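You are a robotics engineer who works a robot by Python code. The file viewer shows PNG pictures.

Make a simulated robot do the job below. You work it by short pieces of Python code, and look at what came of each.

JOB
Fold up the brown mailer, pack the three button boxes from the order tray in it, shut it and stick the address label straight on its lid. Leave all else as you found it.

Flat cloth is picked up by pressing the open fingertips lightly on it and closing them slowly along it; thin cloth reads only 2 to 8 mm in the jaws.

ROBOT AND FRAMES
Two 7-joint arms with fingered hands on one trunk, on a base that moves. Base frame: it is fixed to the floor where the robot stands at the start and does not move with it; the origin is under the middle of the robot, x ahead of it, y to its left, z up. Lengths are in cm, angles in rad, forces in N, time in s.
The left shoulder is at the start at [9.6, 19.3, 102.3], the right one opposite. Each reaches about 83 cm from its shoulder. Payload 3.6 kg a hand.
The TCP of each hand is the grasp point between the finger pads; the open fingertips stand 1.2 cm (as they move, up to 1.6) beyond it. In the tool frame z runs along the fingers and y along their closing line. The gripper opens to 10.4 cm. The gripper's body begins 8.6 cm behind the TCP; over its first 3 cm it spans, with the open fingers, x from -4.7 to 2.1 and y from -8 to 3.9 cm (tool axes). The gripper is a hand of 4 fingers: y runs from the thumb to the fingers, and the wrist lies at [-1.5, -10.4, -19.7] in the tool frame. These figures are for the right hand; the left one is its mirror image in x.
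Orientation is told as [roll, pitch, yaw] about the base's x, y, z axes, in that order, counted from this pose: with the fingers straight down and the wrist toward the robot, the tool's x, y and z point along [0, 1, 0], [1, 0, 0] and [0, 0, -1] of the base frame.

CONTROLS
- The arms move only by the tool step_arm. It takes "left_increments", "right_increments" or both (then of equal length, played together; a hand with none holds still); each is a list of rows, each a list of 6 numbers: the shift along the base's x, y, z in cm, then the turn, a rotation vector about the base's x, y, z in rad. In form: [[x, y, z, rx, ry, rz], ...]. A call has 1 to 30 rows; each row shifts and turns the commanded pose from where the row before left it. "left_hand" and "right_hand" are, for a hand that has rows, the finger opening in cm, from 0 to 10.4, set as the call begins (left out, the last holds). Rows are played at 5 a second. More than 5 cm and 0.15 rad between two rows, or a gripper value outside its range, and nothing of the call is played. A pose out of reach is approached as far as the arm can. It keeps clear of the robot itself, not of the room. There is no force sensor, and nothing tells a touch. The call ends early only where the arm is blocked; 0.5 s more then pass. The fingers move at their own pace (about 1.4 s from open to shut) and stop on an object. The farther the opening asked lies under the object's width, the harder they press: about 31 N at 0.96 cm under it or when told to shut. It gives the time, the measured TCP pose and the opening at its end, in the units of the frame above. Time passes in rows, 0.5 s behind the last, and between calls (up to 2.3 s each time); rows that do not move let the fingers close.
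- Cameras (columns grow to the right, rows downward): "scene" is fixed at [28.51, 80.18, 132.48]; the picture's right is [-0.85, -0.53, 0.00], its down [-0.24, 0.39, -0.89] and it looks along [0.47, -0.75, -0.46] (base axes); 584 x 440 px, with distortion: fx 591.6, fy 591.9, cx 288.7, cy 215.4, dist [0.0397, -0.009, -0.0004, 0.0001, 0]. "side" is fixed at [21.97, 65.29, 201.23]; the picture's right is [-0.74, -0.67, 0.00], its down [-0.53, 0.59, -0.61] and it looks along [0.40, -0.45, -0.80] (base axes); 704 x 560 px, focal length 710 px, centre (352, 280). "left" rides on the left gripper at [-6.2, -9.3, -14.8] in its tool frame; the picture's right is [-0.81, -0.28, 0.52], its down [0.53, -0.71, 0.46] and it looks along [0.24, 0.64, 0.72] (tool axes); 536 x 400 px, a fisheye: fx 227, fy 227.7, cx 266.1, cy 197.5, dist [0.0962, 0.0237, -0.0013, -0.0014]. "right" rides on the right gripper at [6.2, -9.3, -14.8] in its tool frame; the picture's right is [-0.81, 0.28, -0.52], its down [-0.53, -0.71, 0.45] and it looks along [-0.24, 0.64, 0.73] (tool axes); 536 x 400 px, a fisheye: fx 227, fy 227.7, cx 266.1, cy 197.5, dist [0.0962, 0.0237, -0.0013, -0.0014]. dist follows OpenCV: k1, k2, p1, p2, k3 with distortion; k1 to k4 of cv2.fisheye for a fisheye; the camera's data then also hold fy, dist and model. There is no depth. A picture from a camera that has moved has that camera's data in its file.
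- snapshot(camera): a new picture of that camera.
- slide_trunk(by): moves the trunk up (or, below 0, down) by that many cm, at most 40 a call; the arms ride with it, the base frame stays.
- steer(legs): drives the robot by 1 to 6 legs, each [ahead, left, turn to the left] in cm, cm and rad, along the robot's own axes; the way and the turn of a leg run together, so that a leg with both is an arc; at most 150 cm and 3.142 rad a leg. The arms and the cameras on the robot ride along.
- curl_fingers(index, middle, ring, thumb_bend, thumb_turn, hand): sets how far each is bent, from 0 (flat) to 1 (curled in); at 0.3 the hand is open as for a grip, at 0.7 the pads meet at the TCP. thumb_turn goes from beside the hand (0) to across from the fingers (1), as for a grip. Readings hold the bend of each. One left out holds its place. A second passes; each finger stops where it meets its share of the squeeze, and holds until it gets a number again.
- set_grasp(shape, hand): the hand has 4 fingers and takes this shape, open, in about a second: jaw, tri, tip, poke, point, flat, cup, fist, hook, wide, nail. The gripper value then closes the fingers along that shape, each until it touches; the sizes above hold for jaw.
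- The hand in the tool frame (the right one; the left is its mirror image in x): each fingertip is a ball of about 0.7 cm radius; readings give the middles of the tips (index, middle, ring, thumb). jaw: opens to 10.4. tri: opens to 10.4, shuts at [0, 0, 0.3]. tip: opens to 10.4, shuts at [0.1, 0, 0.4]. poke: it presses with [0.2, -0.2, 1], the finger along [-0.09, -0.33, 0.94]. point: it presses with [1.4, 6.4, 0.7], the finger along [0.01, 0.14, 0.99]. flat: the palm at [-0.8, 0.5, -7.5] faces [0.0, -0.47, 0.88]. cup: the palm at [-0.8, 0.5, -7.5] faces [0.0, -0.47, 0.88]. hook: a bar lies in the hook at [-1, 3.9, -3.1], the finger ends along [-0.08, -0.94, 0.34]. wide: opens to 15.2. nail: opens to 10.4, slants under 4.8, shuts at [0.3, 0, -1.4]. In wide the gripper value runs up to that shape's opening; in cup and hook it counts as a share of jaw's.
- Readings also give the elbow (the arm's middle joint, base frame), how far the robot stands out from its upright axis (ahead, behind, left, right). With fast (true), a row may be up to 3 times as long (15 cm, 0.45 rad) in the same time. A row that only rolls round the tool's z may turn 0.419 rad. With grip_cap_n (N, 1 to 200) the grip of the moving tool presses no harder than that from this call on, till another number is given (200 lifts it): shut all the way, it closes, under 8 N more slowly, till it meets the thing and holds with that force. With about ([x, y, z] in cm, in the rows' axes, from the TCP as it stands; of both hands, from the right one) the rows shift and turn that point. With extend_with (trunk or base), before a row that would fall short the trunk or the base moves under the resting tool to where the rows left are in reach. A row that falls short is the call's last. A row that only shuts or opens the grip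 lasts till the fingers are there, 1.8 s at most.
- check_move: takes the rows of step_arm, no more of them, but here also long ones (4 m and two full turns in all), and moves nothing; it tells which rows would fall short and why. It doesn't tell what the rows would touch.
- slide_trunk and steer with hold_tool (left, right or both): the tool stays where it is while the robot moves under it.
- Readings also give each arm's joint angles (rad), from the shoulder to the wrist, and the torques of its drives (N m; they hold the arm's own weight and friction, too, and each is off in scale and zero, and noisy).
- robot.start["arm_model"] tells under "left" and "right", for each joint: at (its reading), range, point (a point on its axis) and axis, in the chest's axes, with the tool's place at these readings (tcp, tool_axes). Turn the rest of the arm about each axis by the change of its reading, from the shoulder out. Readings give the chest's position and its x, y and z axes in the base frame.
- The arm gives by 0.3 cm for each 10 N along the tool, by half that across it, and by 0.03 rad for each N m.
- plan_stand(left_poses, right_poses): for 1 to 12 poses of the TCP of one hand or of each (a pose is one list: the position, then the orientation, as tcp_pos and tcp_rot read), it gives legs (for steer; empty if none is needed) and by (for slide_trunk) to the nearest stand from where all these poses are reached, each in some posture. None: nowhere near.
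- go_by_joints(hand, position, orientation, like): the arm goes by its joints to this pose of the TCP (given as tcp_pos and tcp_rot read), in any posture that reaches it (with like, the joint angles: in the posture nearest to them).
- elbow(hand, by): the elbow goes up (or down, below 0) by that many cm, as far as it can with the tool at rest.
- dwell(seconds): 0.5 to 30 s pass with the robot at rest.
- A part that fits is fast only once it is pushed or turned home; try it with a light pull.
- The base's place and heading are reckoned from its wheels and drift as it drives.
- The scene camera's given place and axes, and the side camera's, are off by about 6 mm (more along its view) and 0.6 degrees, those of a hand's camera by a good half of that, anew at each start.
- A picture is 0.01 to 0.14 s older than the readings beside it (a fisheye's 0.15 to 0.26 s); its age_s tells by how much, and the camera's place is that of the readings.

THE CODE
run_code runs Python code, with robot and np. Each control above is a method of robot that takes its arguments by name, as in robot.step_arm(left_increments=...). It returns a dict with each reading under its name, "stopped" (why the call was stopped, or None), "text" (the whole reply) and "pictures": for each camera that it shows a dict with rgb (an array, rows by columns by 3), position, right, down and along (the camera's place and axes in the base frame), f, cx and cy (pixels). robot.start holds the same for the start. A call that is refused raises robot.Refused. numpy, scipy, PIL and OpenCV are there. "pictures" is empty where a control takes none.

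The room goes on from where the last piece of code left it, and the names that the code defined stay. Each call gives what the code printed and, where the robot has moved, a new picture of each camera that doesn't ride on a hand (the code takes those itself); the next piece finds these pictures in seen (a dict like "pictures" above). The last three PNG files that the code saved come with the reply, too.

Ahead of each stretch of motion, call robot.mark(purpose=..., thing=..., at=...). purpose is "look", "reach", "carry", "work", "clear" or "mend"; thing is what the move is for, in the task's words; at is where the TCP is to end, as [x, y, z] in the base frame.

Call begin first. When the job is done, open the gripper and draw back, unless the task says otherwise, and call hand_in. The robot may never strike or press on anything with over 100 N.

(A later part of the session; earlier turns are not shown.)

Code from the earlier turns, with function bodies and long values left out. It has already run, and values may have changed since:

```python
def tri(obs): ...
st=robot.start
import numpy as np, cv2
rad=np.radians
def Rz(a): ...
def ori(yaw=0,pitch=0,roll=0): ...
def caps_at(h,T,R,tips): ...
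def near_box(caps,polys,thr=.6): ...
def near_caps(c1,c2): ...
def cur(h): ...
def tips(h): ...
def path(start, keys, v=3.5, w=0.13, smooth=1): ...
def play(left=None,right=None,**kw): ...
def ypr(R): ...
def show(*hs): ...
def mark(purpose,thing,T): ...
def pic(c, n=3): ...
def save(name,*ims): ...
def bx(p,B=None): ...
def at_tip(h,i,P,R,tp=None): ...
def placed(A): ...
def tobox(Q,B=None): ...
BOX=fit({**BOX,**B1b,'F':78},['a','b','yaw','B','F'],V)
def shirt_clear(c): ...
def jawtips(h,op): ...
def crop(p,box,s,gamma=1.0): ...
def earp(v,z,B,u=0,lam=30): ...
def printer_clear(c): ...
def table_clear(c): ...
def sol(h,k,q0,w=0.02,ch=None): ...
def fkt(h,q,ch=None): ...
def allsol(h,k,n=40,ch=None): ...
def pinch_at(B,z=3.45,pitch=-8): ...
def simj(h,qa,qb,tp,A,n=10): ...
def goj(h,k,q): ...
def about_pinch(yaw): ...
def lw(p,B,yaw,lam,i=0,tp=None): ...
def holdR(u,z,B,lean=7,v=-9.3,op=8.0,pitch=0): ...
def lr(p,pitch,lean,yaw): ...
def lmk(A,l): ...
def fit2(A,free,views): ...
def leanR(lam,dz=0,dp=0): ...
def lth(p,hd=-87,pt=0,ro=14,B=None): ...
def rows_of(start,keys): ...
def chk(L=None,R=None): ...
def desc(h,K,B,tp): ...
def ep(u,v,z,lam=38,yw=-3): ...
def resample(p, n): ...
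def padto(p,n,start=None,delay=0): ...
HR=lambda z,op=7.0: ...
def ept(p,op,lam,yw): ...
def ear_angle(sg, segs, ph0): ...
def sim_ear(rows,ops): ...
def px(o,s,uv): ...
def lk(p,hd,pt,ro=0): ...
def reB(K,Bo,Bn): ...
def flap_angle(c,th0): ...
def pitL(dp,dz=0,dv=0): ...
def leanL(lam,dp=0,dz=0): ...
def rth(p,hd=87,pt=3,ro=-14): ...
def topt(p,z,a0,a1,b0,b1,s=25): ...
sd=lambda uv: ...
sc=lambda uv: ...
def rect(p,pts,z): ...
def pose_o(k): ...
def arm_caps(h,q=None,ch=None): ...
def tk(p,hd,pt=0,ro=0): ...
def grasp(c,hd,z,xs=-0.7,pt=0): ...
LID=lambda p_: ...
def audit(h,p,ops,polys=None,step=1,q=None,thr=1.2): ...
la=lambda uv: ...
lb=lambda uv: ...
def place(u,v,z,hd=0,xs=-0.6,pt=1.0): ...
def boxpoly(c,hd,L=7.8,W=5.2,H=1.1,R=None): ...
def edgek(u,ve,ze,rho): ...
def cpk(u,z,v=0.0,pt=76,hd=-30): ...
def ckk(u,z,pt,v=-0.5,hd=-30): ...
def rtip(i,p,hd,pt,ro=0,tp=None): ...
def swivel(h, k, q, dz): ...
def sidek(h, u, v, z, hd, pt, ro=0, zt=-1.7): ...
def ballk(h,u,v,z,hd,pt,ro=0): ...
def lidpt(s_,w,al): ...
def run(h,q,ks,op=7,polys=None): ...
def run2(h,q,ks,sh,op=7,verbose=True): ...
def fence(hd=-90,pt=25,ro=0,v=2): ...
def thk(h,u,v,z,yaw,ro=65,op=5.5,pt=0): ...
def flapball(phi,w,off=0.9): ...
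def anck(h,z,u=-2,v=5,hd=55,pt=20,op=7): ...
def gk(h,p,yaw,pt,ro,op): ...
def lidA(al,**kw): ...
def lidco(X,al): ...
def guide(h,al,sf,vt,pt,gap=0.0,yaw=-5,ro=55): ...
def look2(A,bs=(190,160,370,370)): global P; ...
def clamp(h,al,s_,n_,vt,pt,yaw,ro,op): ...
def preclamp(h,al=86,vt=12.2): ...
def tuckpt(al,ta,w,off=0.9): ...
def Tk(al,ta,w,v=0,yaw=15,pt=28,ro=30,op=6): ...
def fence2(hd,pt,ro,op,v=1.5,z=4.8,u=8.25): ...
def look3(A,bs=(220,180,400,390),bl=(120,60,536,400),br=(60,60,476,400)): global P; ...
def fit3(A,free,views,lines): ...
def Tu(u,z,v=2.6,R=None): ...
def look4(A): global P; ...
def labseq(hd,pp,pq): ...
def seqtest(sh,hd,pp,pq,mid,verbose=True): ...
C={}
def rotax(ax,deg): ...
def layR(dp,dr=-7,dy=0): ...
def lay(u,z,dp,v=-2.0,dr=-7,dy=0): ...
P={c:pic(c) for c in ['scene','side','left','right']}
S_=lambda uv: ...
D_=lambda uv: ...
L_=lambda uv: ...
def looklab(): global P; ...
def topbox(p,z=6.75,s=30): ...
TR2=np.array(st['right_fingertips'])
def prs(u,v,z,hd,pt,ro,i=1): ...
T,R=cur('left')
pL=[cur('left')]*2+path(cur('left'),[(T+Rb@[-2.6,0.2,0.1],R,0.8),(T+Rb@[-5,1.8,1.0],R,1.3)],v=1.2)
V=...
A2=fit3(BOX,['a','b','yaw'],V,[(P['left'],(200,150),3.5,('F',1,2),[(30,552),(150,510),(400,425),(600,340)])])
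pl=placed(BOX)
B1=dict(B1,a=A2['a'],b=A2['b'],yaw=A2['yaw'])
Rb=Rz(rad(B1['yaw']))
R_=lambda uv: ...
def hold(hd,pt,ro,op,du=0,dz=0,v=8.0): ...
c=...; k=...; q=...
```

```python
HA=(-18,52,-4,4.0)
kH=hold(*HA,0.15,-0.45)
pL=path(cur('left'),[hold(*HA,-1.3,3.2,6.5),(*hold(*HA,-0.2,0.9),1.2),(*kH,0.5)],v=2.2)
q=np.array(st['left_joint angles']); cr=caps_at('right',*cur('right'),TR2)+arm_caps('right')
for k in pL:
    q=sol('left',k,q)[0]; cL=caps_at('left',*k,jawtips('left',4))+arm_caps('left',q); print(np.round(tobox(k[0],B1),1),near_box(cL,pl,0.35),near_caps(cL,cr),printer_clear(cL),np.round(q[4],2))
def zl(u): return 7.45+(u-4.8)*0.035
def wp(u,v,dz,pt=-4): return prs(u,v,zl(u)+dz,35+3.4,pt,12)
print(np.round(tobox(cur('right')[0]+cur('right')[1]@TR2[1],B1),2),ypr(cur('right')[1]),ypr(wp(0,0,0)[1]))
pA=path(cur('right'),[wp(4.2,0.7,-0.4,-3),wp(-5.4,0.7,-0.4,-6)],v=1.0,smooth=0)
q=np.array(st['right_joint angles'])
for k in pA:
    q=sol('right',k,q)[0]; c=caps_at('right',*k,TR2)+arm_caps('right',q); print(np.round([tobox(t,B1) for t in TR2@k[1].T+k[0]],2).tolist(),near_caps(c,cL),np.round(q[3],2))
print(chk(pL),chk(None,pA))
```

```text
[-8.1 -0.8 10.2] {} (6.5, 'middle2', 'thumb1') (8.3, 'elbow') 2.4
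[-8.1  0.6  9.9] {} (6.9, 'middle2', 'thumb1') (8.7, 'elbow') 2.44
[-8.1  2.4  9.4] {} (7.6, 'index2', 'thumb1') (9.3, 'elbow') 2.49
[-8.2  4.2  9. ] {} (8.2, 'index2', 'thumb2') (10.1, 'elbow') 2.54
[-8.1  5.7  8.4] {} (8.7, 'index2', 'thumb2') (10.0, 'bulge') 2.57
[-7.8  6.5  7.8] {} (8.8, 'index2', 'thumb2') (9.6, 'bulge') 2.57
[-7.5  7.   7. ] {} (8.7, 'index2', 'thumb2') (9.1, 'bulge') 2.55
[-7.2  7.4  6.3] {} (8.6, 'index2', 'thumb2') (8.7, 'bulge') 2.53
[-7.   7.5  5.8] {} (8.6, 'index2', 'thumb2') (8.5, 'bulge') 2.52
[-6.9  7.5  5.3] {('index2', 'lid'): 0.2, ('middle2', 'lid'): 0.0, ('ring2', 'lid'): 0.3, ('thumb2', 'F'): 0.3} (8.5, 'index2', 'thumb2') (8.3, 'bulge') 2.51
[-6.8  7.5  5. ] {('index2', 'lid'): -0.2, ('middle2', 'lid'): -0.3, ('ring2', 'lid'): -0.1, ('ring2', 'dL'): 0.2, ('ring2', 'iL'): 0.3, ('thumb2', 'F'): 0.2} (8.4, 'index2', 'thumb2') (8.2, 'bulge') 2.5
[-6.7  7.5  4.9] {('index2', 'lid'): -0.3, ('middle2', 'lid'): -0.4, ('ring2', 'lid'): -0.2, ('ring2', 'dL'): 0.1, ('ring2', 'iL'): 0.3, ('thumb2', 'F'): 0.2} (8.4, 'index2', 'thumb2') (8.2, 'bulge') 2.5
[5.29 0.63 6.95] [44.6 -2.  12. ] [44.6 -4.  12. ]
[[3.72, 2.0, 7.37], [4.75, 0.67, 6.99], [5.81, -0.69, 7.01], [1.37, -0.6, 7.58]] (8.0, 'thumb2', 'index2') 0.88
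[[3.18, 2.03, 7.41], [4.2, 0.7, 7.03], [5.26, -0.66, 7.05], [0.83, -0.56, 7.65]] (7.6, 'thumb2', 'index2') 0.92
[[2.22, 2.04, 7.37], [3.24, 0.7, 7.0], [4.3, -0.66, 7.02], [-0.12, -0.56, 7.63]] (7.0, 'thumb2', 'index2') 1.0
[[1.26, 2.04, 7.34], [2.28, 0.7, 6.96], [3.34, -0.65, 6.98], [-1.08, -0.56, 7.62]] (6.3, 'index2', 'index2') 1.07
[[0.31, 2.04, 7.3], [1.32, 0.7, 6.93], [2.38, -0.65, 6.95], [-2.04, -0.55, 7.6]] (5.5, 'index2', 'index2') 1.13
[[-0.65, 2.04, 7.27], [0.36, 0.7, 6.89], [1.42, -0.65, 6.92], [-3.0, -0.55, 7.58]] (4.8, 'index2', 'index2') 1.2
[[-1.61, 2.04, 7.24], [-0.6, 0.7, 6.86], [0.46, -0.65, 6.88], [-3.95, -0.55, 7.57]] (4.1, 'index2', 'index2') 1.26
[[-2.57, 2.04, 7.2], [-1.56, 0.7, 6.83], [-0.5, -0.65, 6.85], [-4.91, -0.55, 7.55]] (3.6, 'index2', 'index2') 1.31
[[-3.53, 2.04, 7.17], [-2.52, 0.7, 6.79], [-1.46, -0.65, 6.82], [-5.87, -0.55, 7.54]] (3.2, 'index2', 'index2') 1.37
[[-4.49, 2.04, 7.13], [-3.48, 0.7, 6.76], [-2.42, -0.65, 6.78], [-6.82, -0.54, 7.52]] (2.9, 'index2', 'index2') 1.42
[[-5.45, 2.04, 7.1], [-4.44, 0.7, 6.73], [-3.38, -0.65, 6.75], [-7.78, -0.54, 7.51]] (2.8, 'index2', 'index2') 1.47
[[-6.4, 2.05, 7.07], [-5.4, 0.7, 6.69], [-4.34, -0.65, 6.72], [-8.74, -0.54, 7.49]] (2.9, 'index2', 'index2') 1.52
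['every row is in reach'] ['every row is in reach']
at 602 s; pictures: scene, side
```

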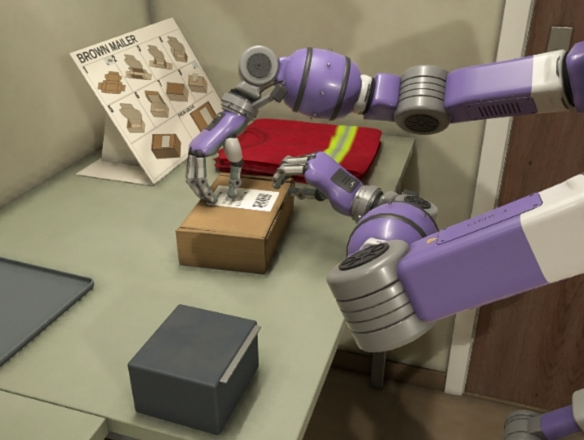

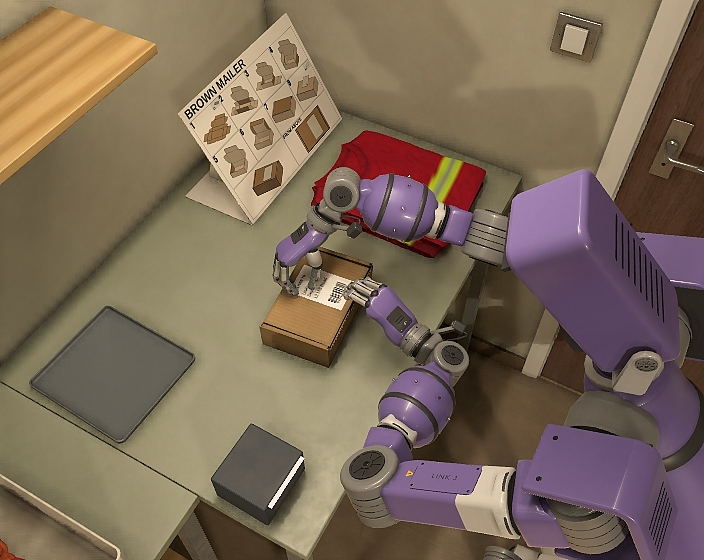

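```python
mark('reach','mailer, to steady it',pL[-1][0])
r=play(left=pL,left_hand=4.0); show('left')
pA=[wp(4.9,0.7,-0.05,-2.5),wp(4.2,0.7,-0.15,-3)]; pA+=path(pA[-1],[wp(3.4,0.7,-0.4,-3.5),wp(1.0,0.7,-0.4,-4)],v=0.9,smooth=0)
mark('work','address label',pA[-1][0])
r=play(right=pA); show('left','right'); looklab()
for h in ('left','right'): print(h,np.round([tobox(t,B1) for t in tips(h)],2).tolist())
save('c.png',topbox(P['side'],6.6),topbox(P['right'],6.6))
```

```text
left tcp [15.2   8.64  4.87] ypr [-12.3  52.4  -3.8] err [-0.17  0.02 -0.01] [ 0.  -0.4 -0.4] open 3.89 wide [0.54, 0.54, 0.55, 0.55, 1.0]
   tips [[16.93, 7.65, 6.78], [17.46, 9.28, 6.76], [17.5, 10.82, 6.92], [13.78, 8.97, 2.48]] tool [[-0.57, 2.67, 0.38], [1.14, 2.76, 0.41], [2.63, 2.71, -0.01], [0.04, -2.79, 0.3]]
   q [1.642, 0.543, -1.808, 1.941, 2.489, 1.278, -1.25] tq [10.48, 1.41, 5.56, 1.63, -0.4, 0.42, 0.0] elbow [-9. 43. 18.]
left tcp [15.24  8.7   4.98] ypr [-11.9  52.1  -4.1] err [-0.12  0.08  0.1 ] [-0.1 -0.1 -0.3] open 3.95 wide [0.54, 0.54, 0.55, 0.55, 1.0]
   tips [[16.99, 7.72, 6.88], [17.51, 9.35, 6.86], [17.55, 10.89, 7.01], [13.81, 9.02, 2.59]] tool [[-0.57, 2.67, 0.38], [1.14, 2.76, 0.41], [2.63, 2.71, -0.01], [0.04, -2.79, 0.3]]
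   q [1.644, 0.545, -1.806, 1.943, 2.494, 1.279, -1.251] tq [10.4, 0.38, 5.11, 2.9, -0.09, 0.17, -0.04] elbow [-9. 43. 18.]
right tcp [21.91  2.12  7.96] ypr [44.7 -3.4 11.9] err [-0.04 -0.07  0.26] [ 0.3 -0.5  0.1] open 1.99 jaw [0.63, 0.63, 0.62, 0.62, 1.0]
   tips [[22.62, 3.8, 7.57], [23.73, 2.51, 7.32], [25.0, 1.49, 7.3], [20.57, 0.97, 7.84]] tool [[0.62, 1.71, 0.43], [-1.1, 1.6, 0.33], [-2.68, 1.79, 0.01], [0.07, -1.75, 0.25]]
   q [1.642, 0.379, -0.733, 1.171, 1.208, -1.395, -0.209] tq [14.25, -0.47, 1.92, 3.41, 0.26, -0.18, 0.05] elbow [ -7. -19.  19.]
left [[-5.23, 6.48, 6.88], [-4.53, 8.04, 6.86], [-4.32, 9.57, 7.01], [-8.25, 8.12, 2.59]]
right [[-0.06, 1.97, 7.57], [0.9, 0.56, 7.32], [2.05, -0.59, 7.3], [-2.4, -0.62, 7.84]]
at 606 s; pictures: scene, side, a.png, b.png, c.png
```

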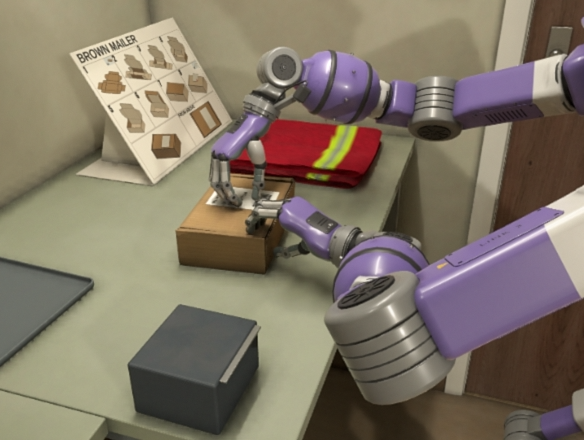

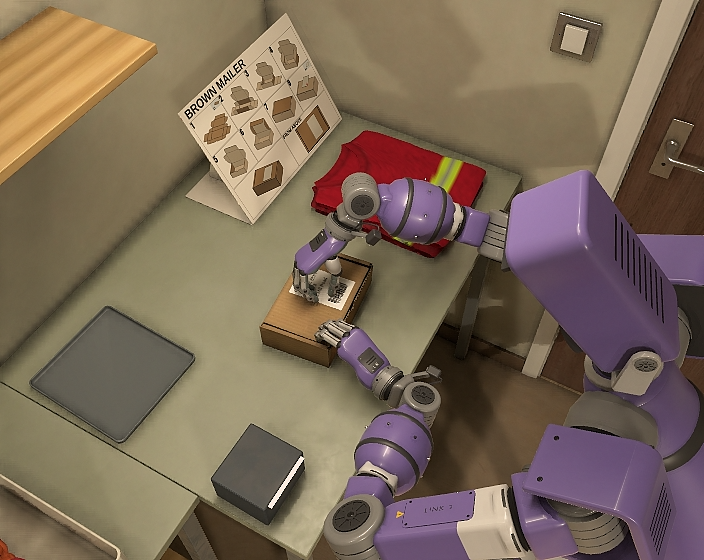

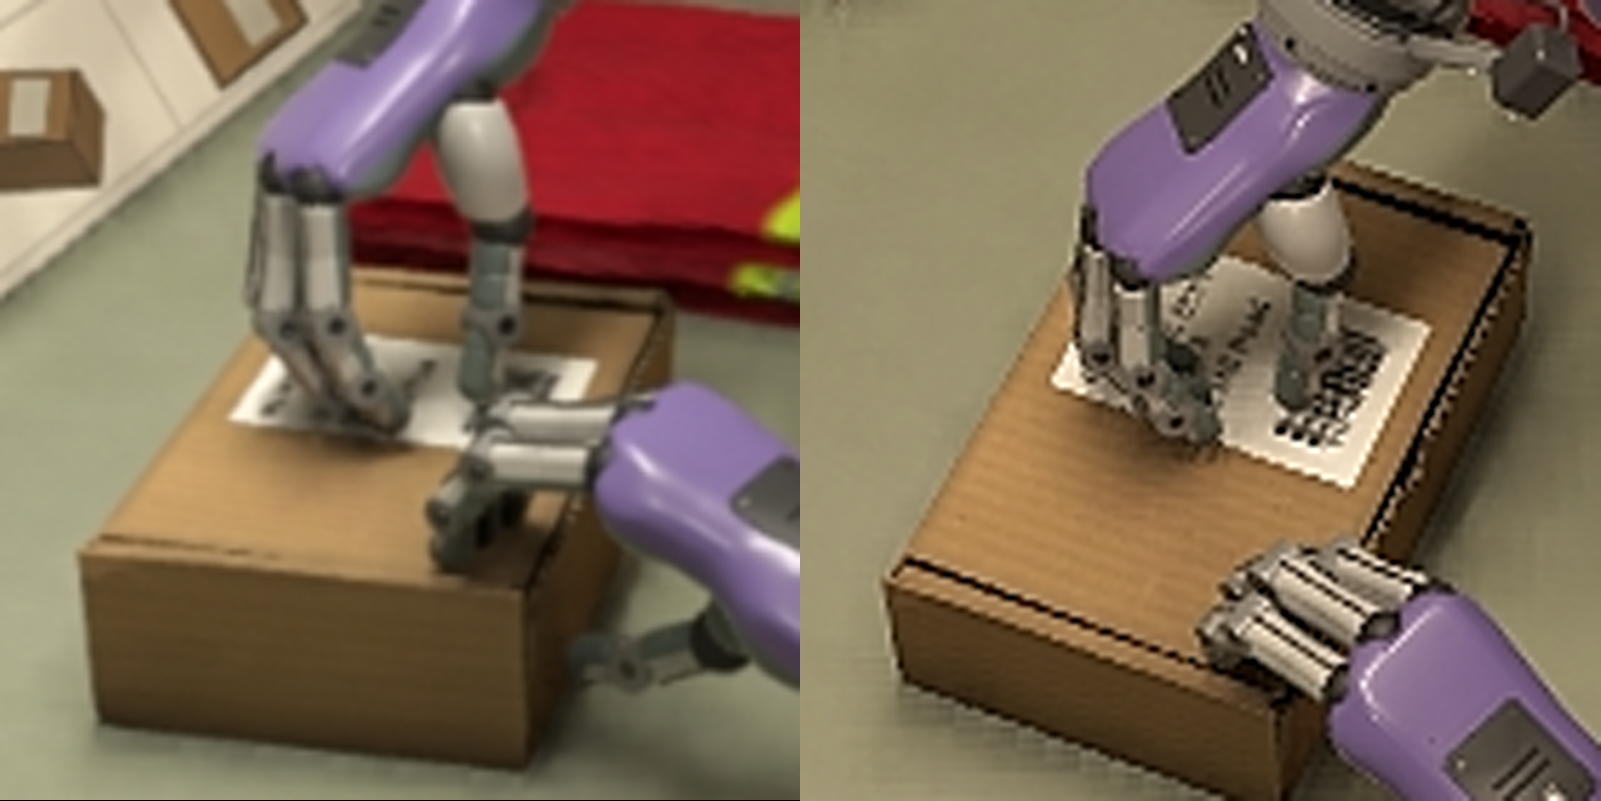

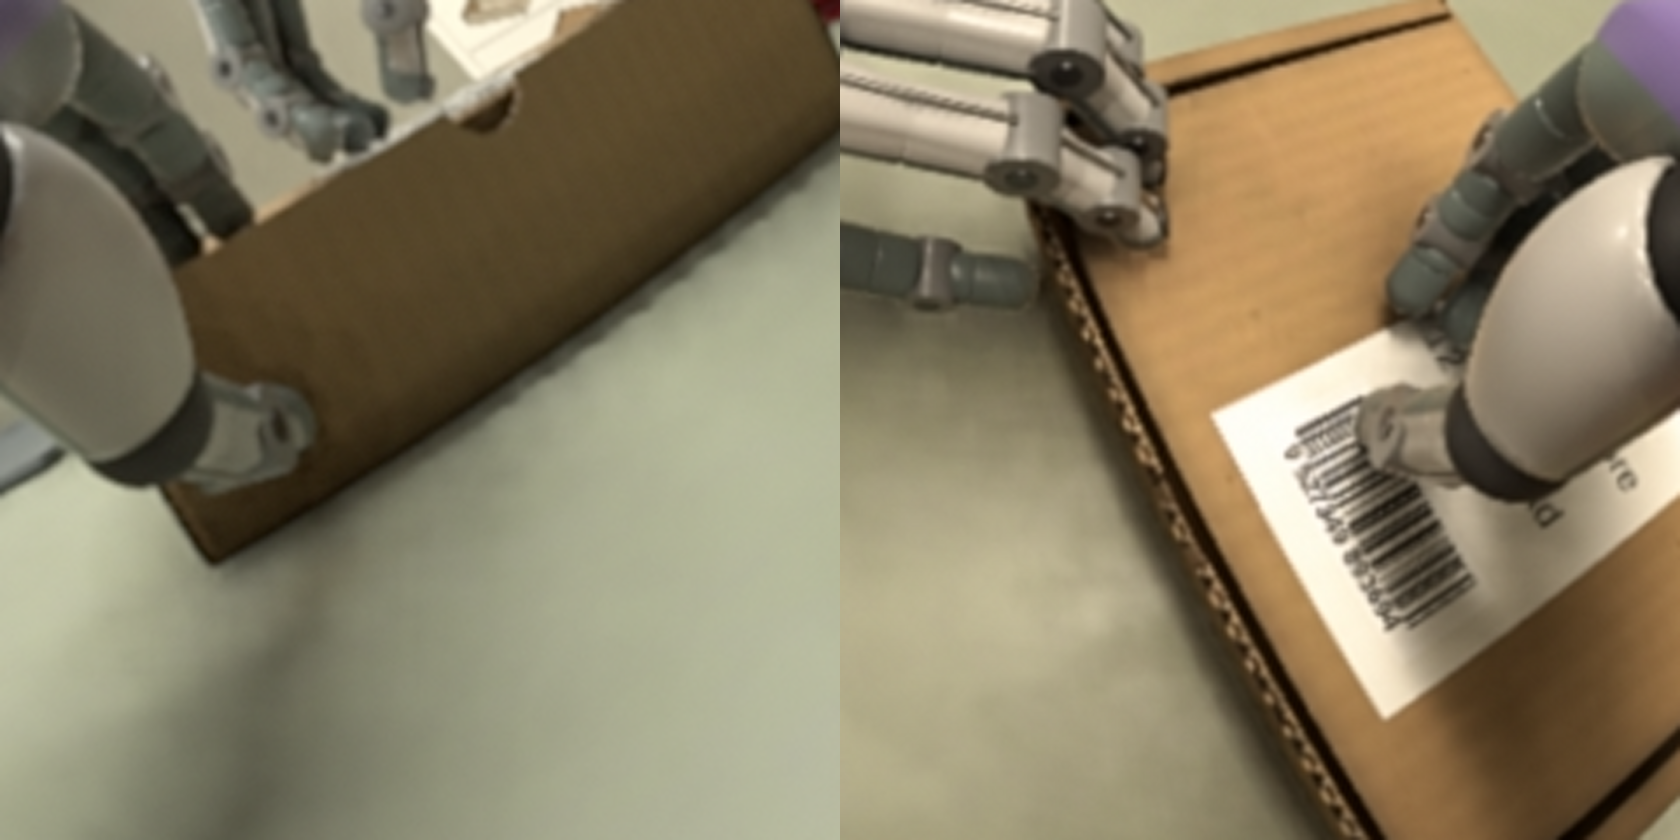

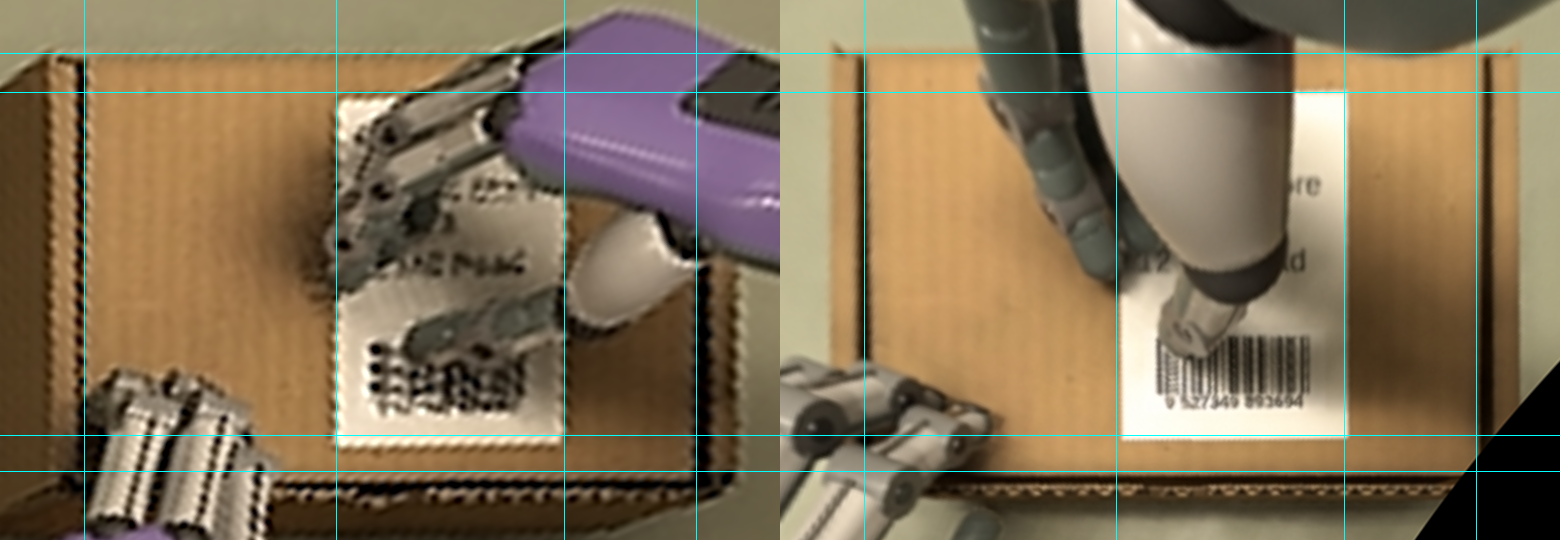

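```python
def wq(u,v): return wp(u,v,-0.42-0.012*(4.8-u),-4.5)
pR=path(cur('right'),[wq(-5.2,0.7),wq(-5.2,-1.35),wq(4.55,-1.35),wq(4.55,-3.55),wq(-5.2,-3.55)],v=1.3,smooth=0); print(len(pR))
T,R=cur('left'); pL=padto([(T+[0,0,-0.2],R),(T+[0,0,-0.4],R)],len(pR))
print(np.round([tobox(t,B1) for t in TR2@pR[-1][1].T+pR[-1][0]],2).tolist())
c=chk(pL[:30],pR[:30]); print(c)
if c==['every row is in reach']:
    mark('work','address label',pR[-1][0])
    r=play(left=pL,right=pR); show('left','right'); looklab()
    for h in ('left','right'): print(h,np.round([tobox(t,B1) for t in tips(h)],2).tolist())
    save('c.png',topbox(P['side'],6.6),topbox(P['right'],6.6))
```

```text
25
[[-6.21, -2.21, 6.94], [-5.2, -3.55, 6.56], [-4.14, -4.9, 6.58], [-8.55, -4.8, 7.27]]
['every row is in reach']
left tcp [15.27  8.65  4.98] ypr [-12.1  52.7  -3.9] err [-0.09  0.03  0.5 ] [-0.1 -0.7 -0.3] open 4.06 wide [0.55, 0.54, 0.55, 0.55, 1.0]
   tips [[16.87, 7.74, 6.94], [17.46, 9.21, 6.76], [17.56, 10.85, 7.04], [13.86, 8.97, 2.58]] tool [[-0.54, 2.62, 0.24], [1.04, 2.64, 0.46], [2.63, 2.71, -0.01], [0.04, -2.79, 0.3]]
   q [1.637, 0.541, -1.808, 1.934, 2.478, 1.278, -1.244] tq [7.81, 1.51, 2.92, 1.59, 0.89, 0.1, -0.03] elbow [-9. 43. 18.]
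right tcp [16.26 -2.78  7.74] ypr [44.5 -3.7 11.2] err [ 0.01 -0.08  0.38] [-0.  -1.1 -0.1] open 2.05 jaw [0.63, 0.62, 0.63, 0.62, 1.0]
   tips [[16.98, -1.11, 7.33], [18.09, -2.31, 7.05], [19.29, -3.46, 7.14], [14.92, -3.93, 7.62]] tool [[0.62, 1.71, 0.43], [-1.04, 1.68, 0.39], [-2.65, 1.73, -0.03], [0.07, -1.75, 0.25]]
   q [1.489, 0.593, -0.668, 1.51, 1.26, -1.44, -0.122] tq [10.59, 0.8, 0.76, 2.76, 0.29, -0.52, 0.06] elbow [-11. -25.  17.]
left [[-5.34, 6.51, 6.94], [-4.59, 7.91, 6.76], [-4.32, 9.52, 7.04], [-8.2, 8.06, 2.58]]
right [[-6.2, -2.3, 7.33], [-5.23, -3.61, 7.05], [-4.15, -4.88, 7.14], [-8.55, -4.88, 7.62]]
at 612 s; pictures: scene, side, a.png, b.png, c.png
```

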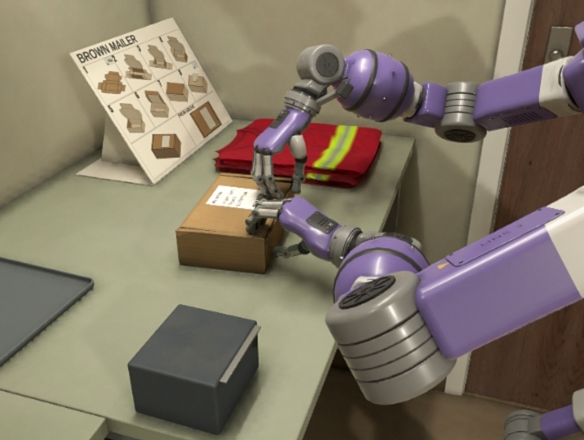

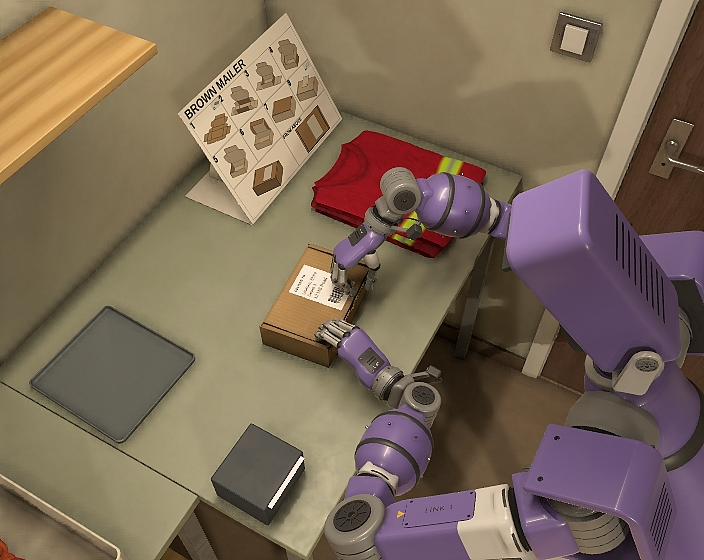

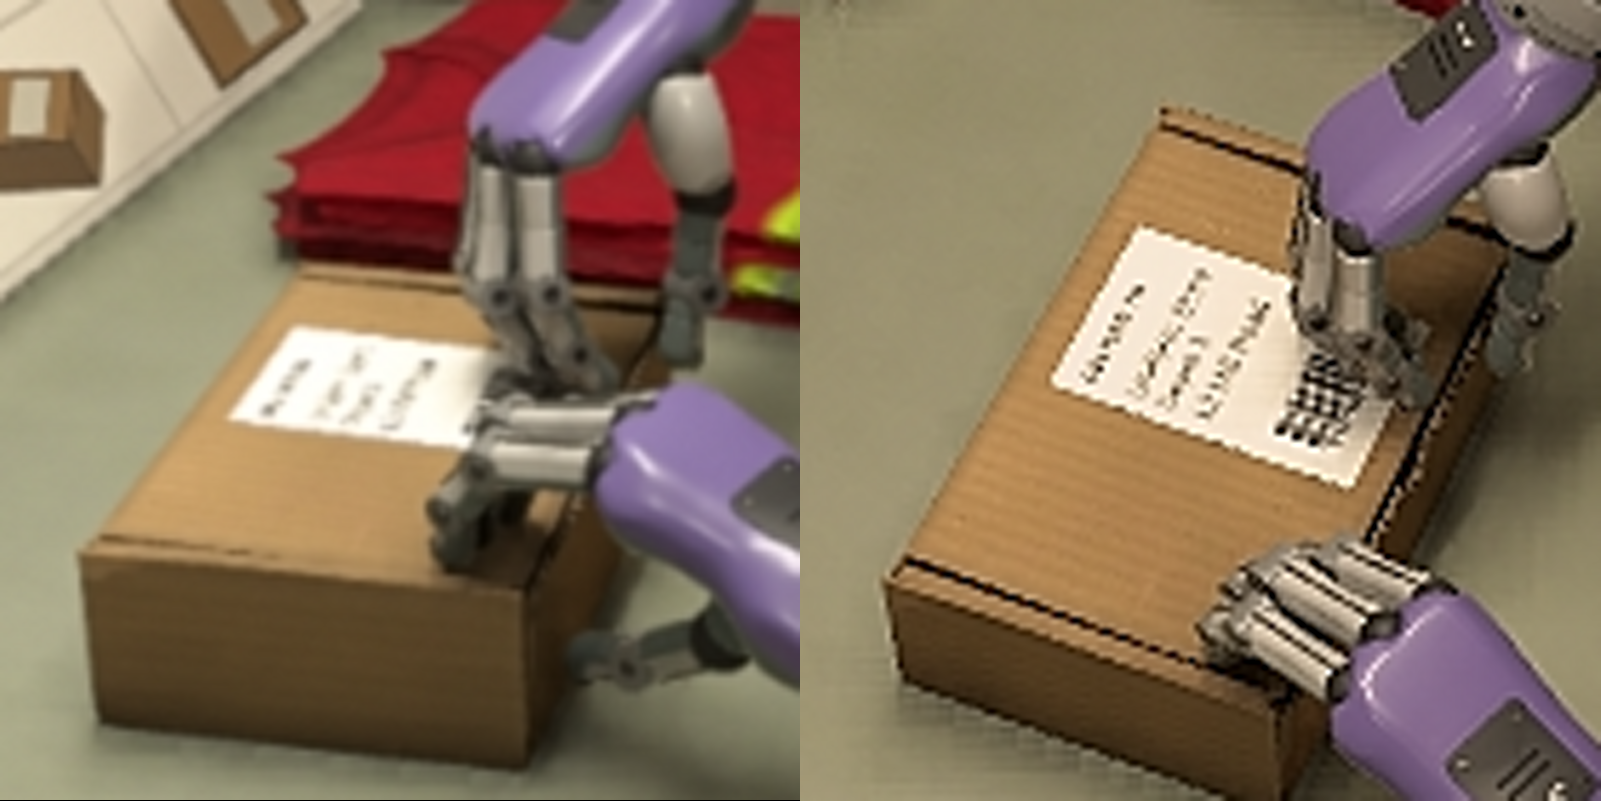

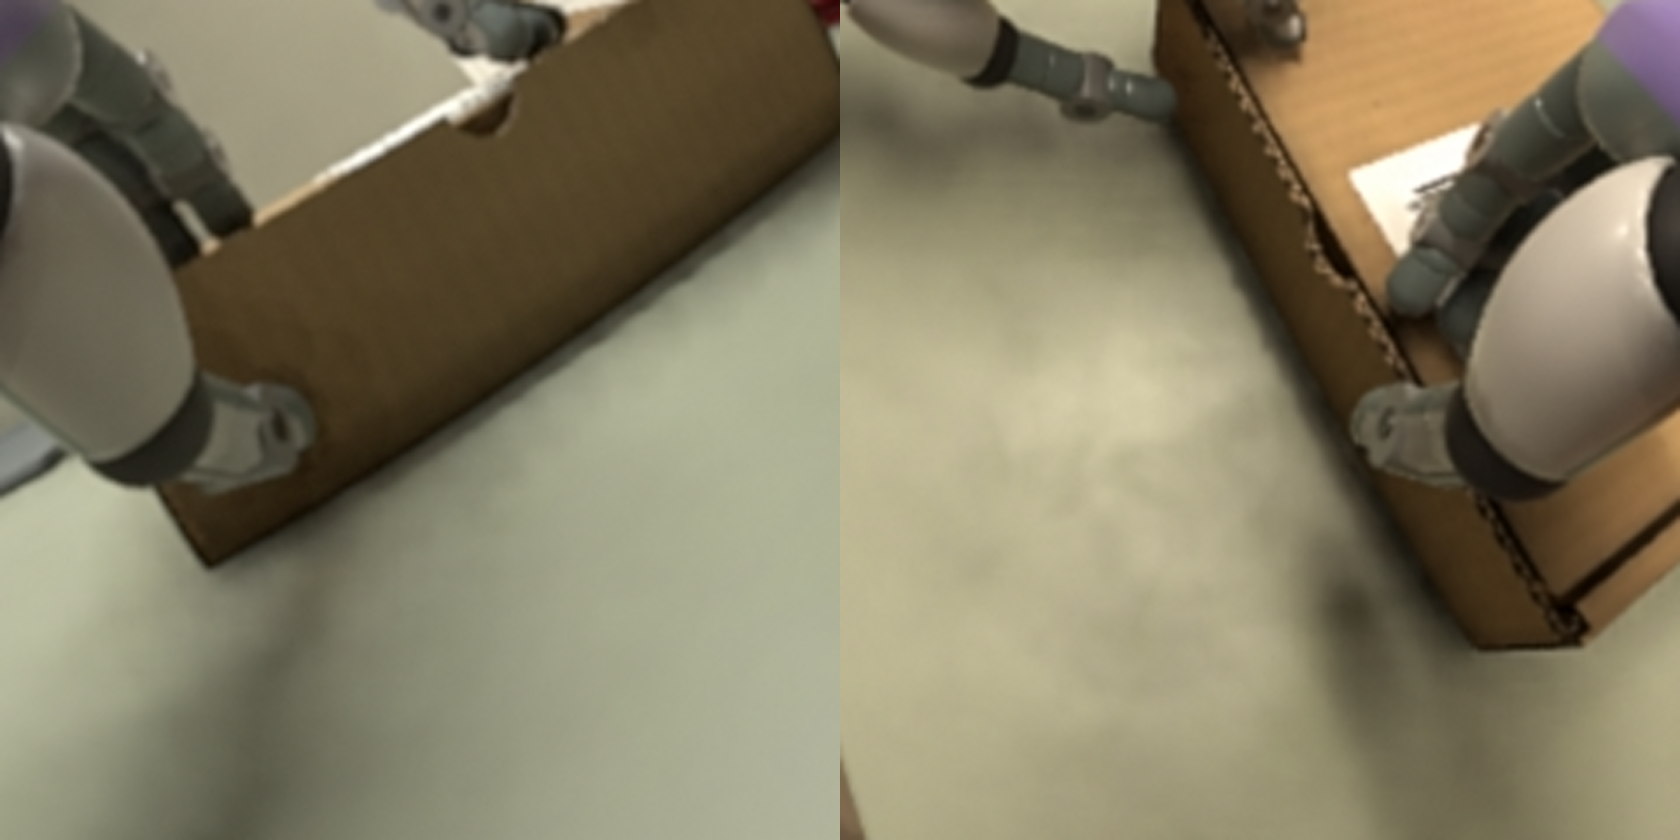

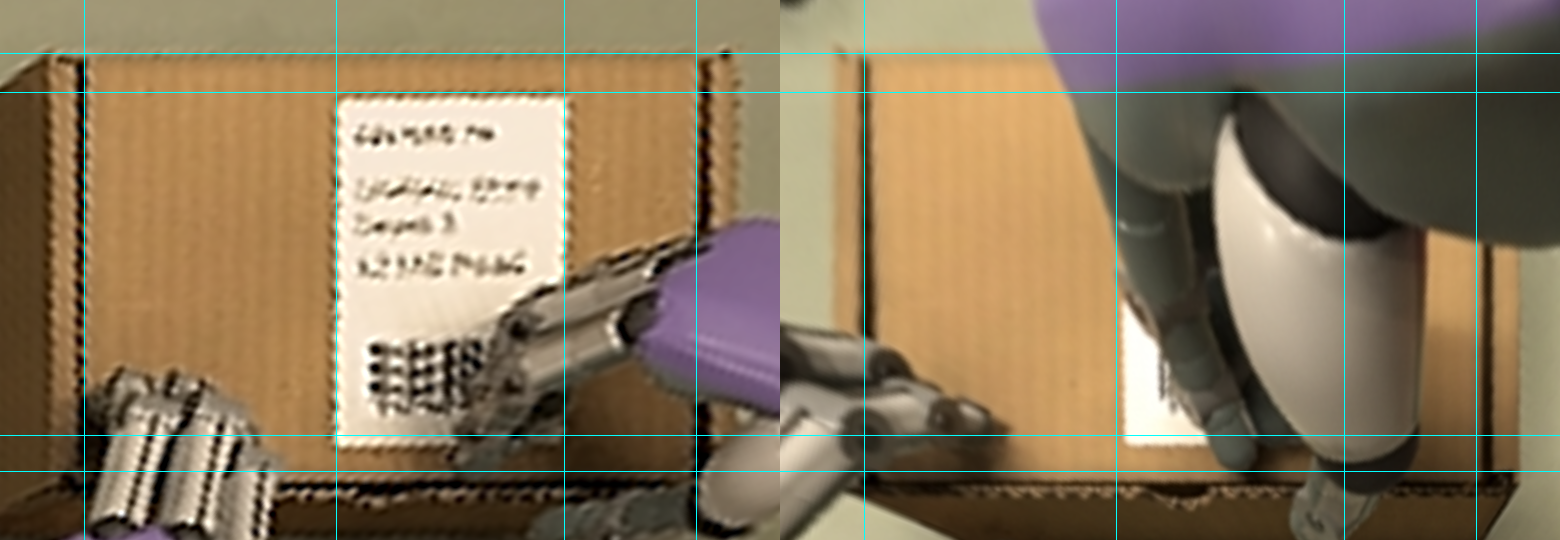

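```python
TL,RL=cur('left'); TR,RR=cur('right')
pL=path(cur('left'),[(TL+Rb@[-0.9,0,4.0],RL)],v=1.4,smooth=0); pR=path(cur('right'),[(TR+[0,0,4.0],RR)],v=1.4,smooth=0)
n=max(len(pL),len(pR)); pL=padto(pL,n); pR=padto(pR,n)
pL2=path(pL[-1],[tk((5,15,19),-22,56,-2)],v=2.6); pR2=path(pR[-1],[tk((5,-9,22),34,16,14)],v=2.6)
n=max(len(pL2),len(pR2)); pL2=padto(pL2,n); pR2=padto(pR2,n)
qL=np.array(st['left_joint angles']); qR=np.array(st['right_joint angles']); ok=True
for i,(kl,kr) in enumerate(zip(pL+pL2,pR+pR2)):
    qL=sol('left',kl,qL)[0]; qR=sol('right',kr,qR)[0]; late=i>=len(pL)
    cl=caps_at('left',*kl,jawtips('left',8 if late else 4))+arm_caps('left',qL); cr=caps_at('right',*kr,jawtips('right',8 if late else 2))+arm_caps('right',qR)
    a_,b_=near_box(cl,pl,0.4),near_box(cr,pl,0.4)
    print(i,a_,b_,near_caps(cl,cr),printer_clear(cl),table_clear(cl),shirt_clear(cr),np.round([qL[3],qL[4],qR[3],qR[5]],2))
    if late and (a_ or b_ or printer_clear(cl)[0]<3): ok=False
c=chk(pL+pL2,pR+pR2); print(c,ok)
if ok and c==['every row is in reach']:
    mark('clear','labelled mailer',pL2[-1][0])
    r=play(left=pL,right=pR)
    r=play(left=pL2,right=pR2,left_hand=8,right_hand=8); show('left','right')
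    P={c:pic(c,5) for c in ['scene','side','left','right']}
    save('a.png',crop(P['scene'],(160,140,320,290),5),crop(P['side'],(245,230,385,370),5.36))
    save('b.png',crop(P['left'],(150,100,536,400),2,0.8),crop(P['right'],(60,100,446,400),2))
    save('c.png',topbox(P['side'],6.6),topbox(P['right'],6.6))
```

```text
0 {} {} (7.1, 'index2', 'index2') (8.5, 'bulge') 2.7 (np.float64(14.6), 'bulge') [ 1.97  2.52  1.49 -1.47]
1 {} {} (7.1, 'index2', 'index2') (9.0, 'bulge') 4.0 (np.float64(15.5), 'bulge') [ 2.01  2.55  1.49 -1.5 ]
2 {} {} (7.1, 'index2', 'index2') (9.5, 'bulge') 5.3 (np.float64(16.5), 'bulge') [ 2.05  2.58  1.49 -1.52]
3 {} {} (5.6, 'index2', 'index2') (9.7, 'bulge') 4.2 (np.float64(16.6), 'bulge') [ 2.08  2.58  1.53 -1.52]
4 {} {} (7.0, 'index2', 'index2') (10.5, 'bulge') 5.5 (np.float64(16.5), 'thumb2') [ 2.15  2.57  1.62 -1.5 ]
5 {} {} (9.0, 'index2', 'index2') (11.8, 'bulge') 7.2 (np.float64(16.6), 'thumb2') [ 2.25  2.57  1.74 -1.48]
6 {} {} (11.0, 'index2', 'index2') (13.3, 'bulge') 8.9 (np.float64(16.7), 'thumb2') [ 2.34  2.57  1.84 -1.46]
7 {} {} (12.9, 'index2', 'index2') (14.9, 'bulge') 10.6 (np.float64(17.1), 'thumb2') [ 2.43  2.57  1.93 -1.42]
8 {} {} (15.0, 'index2', 'index2') (17.2, 'bulge') 12.4 (np.float64(17.7), 'thumb2') [ 2.48  2.59  2.02 -1.39]
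9 {} {} (16.6, 'index2', 'index2') (17.1, 'bulge') 13.6 (np.float64(18.5), 'thumb2') [ 2.48  2.51  2.1  -1.34]
10 {} {} (17.6, 'index2', 'index2') (17.0, 'bulge') 14.1 (np.float64(19.3), 'thumb2') [ 2.48  2.47  2.15 -1.31]
11 {} {} (17.8, 'index2', 'index2') (17.0, 'bulge') 14.1 (np.float64(19.6), 'thumb2') [ 2.48  2.47  2.16 -1.3 ]
['left hand would fall short: row 10, 11 (row 10: joint 4 at its end (1 is at the shoulder); short by 2.1 cm and 0.017 rad; the last pose is in reach wi'] True
at 612 s; pictures: scene, side
```

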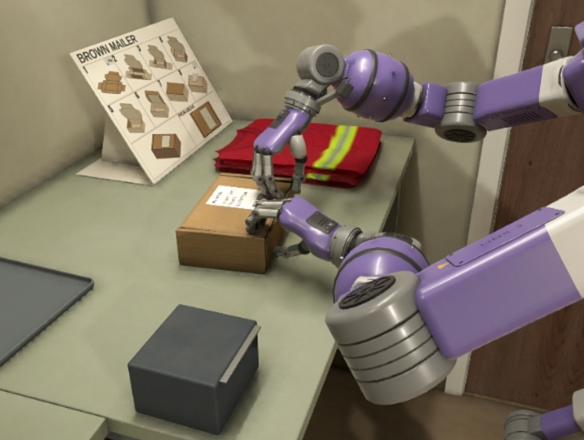

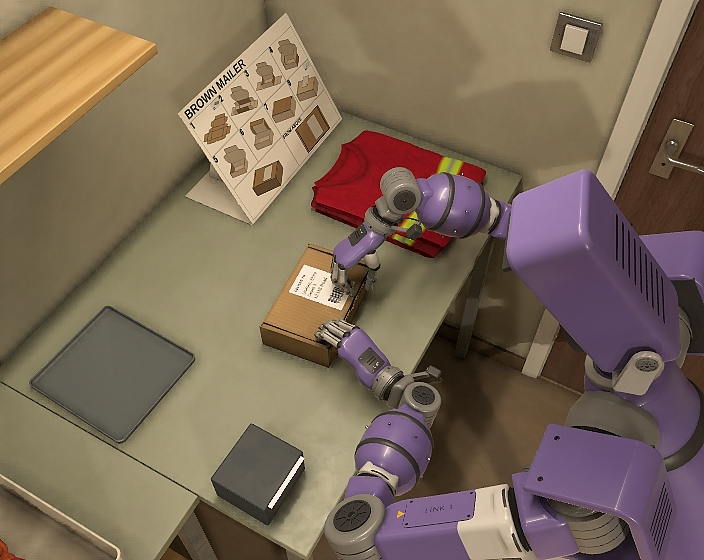

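```python
pL2=path(pL[-1],[tk((7,16,20),-42,55,-2)],v=2.6); pR2=path(pR[-1],[tk((5,-9,22),34,16,14)],v=2.6)
n=max(len(pL2),len(pR2)); pL2=padto(pL2,n); pR2=padto(pR2,n)
qL=np.array(st['left_joint angles']); qR=np.array(st['right_joint angles']); ok=True
for i,(kl,kr) in enumerate(zip(pL+pL2,pR+pR2)):
    qL=sol('left',kl,qL)[0]; qR=sol('right',kr,qR)[0]; late=i>=len(pL)
    cl=caps_at('left',*kl,jawtips('left',8 if late else 4))+arm_caps('left',qL); cr=caps_at('right',*kr,jawtips('right',8 if late else 2))+arm_caps('right',qR)
    a_,b_=near_box(cl,pl,0.4),near_box(cr,pl,0.4)
    print(i,a_,b_,printer_clear(cl),np.round([qL[3],qL[4],qR[3],qR[5]],2))
    if late and (a_ or b_ or printer_clear(cl)[0]<3): ok=False
c=chk(pL+pL2,pR+pR2); print(c,ok)
if ok and c==['every row is in reach']:
    mark('clear','labelled mailer',pL2[-1][0])
    r=play(left=pL,right=pR)
    r=play(left=pL2,right=pR2,left_hand=8,right_hand=8); show('left','right')
    P={c:pic(c,5) for c in ['scene','side','left','right']}
    save('a.png',crop(P['scene'],(160,140,320,290),5),crop(P['side'],(245,230,385,370),5.36))
    save('b.png',crop(P['left'],(150,100,536,400),2,0.8),crop(P['right'],(60,100,446,400),2))
    save('c.png',topbox(P['side'],6.6),topbox(P['right'],6.6))
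```

```text
0 {} {} (8.5, 'bulge') [ 1.97  2.52  1.49 -1.47]
1 {} {} (9.0, 'bulge') [ 2.01  2.55  1.49 -1.5 ]
2 {} {} (9.5, 'bulge') [ 2.05  2.58  1.49 -1.52]
3 {} {} (9.6, 'bulge') [ 2.07  2.58  1.53 -1.52]
4 {} {} (10.1, 'bulge') [ 2.14  2.57  1.62 -1.5 ]
5 {} {} (11.0, 'bulge') [ 2.21  2.56  1.74 -1.48]
6 {} {} (11.8, 'bulge') [ 2.27  2.55  1.84 -1.46]
7 {} {} (12.6, 'wrist') [ 2.32  2.54  1.93 -1.42]
8 {} {} (12.8, 'wrist') [ 2.36  2.52  2.02 -1.39]
9 {} {} (13.3, 'wrist') [ 2.38  2.49  2.1  -1.34]
10 {} {} (13.9, 'wrist') [ 2.39  2.46  2.15 -1.31]
11 {} {} (14.1, 'wrist') [ 2.4   2.44  2.16 -1.3 ]
['every row is in reach'] True
left tcp [ 6.88 15.81 19.96] ypr [-42.3  54.8  -1.8] err [-0.12 -0.19 -0.04] [ 0.2  0.1 -0.1] open 8.0 wide [0.39, 0.39, 0.39, 0.4, 0.99]
   tips [[8.72, 13.41, 23.59], [9.94, 14.57, 23.61], [10.8, 16.02, 23.75], [5.0, 17.5, 15.94]] tool [[-0.53, 4.68, 0.36], [1.15, 4.77, 0.39], [2.79, 4.69, -0.02], [-0.01, -4.74, 0.26]]
   q [1.962, 1.22, -1.756, 2.4, 2.433, 0.499, -1.098] tq [8.37, 0.79, 5.82, 1.9, -0.38, 0.58, 0.05] elbow [-20.  58.  29.]
right tcp [ 4.79 -9.11 21.81] ypr [33.9 15.9 14.2] err [-0.21 -0.11 -0.19] [ 0.1  0.1 -0.1] open 8.04 jaw [0.39, 0.4, 0.39, 0.39, 0.99]
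   tips [[8.26, -6.03, 22.89], [9.15, -7.36, 22.4], [10.21, -8.66, 22.52], [0.96, -11.62, 20.14]] tool [[0.55, 4.71, 0.37], [-1.12, 4.58, 0.44], [-2.72, 4.76, -0.04], [-0.04, -4.87, 0.35]]
   q [1.119, 1.075, -0.119, 2.169, 1.555, -1.257, 0.206] tq [9.5, 5.29, 3.8, 1.59, 0.05, 0.87, -0.04] elbow [-24. -36.  20.]
at 615 s; pictures: scene, side, a.png, b.png, c.png
```

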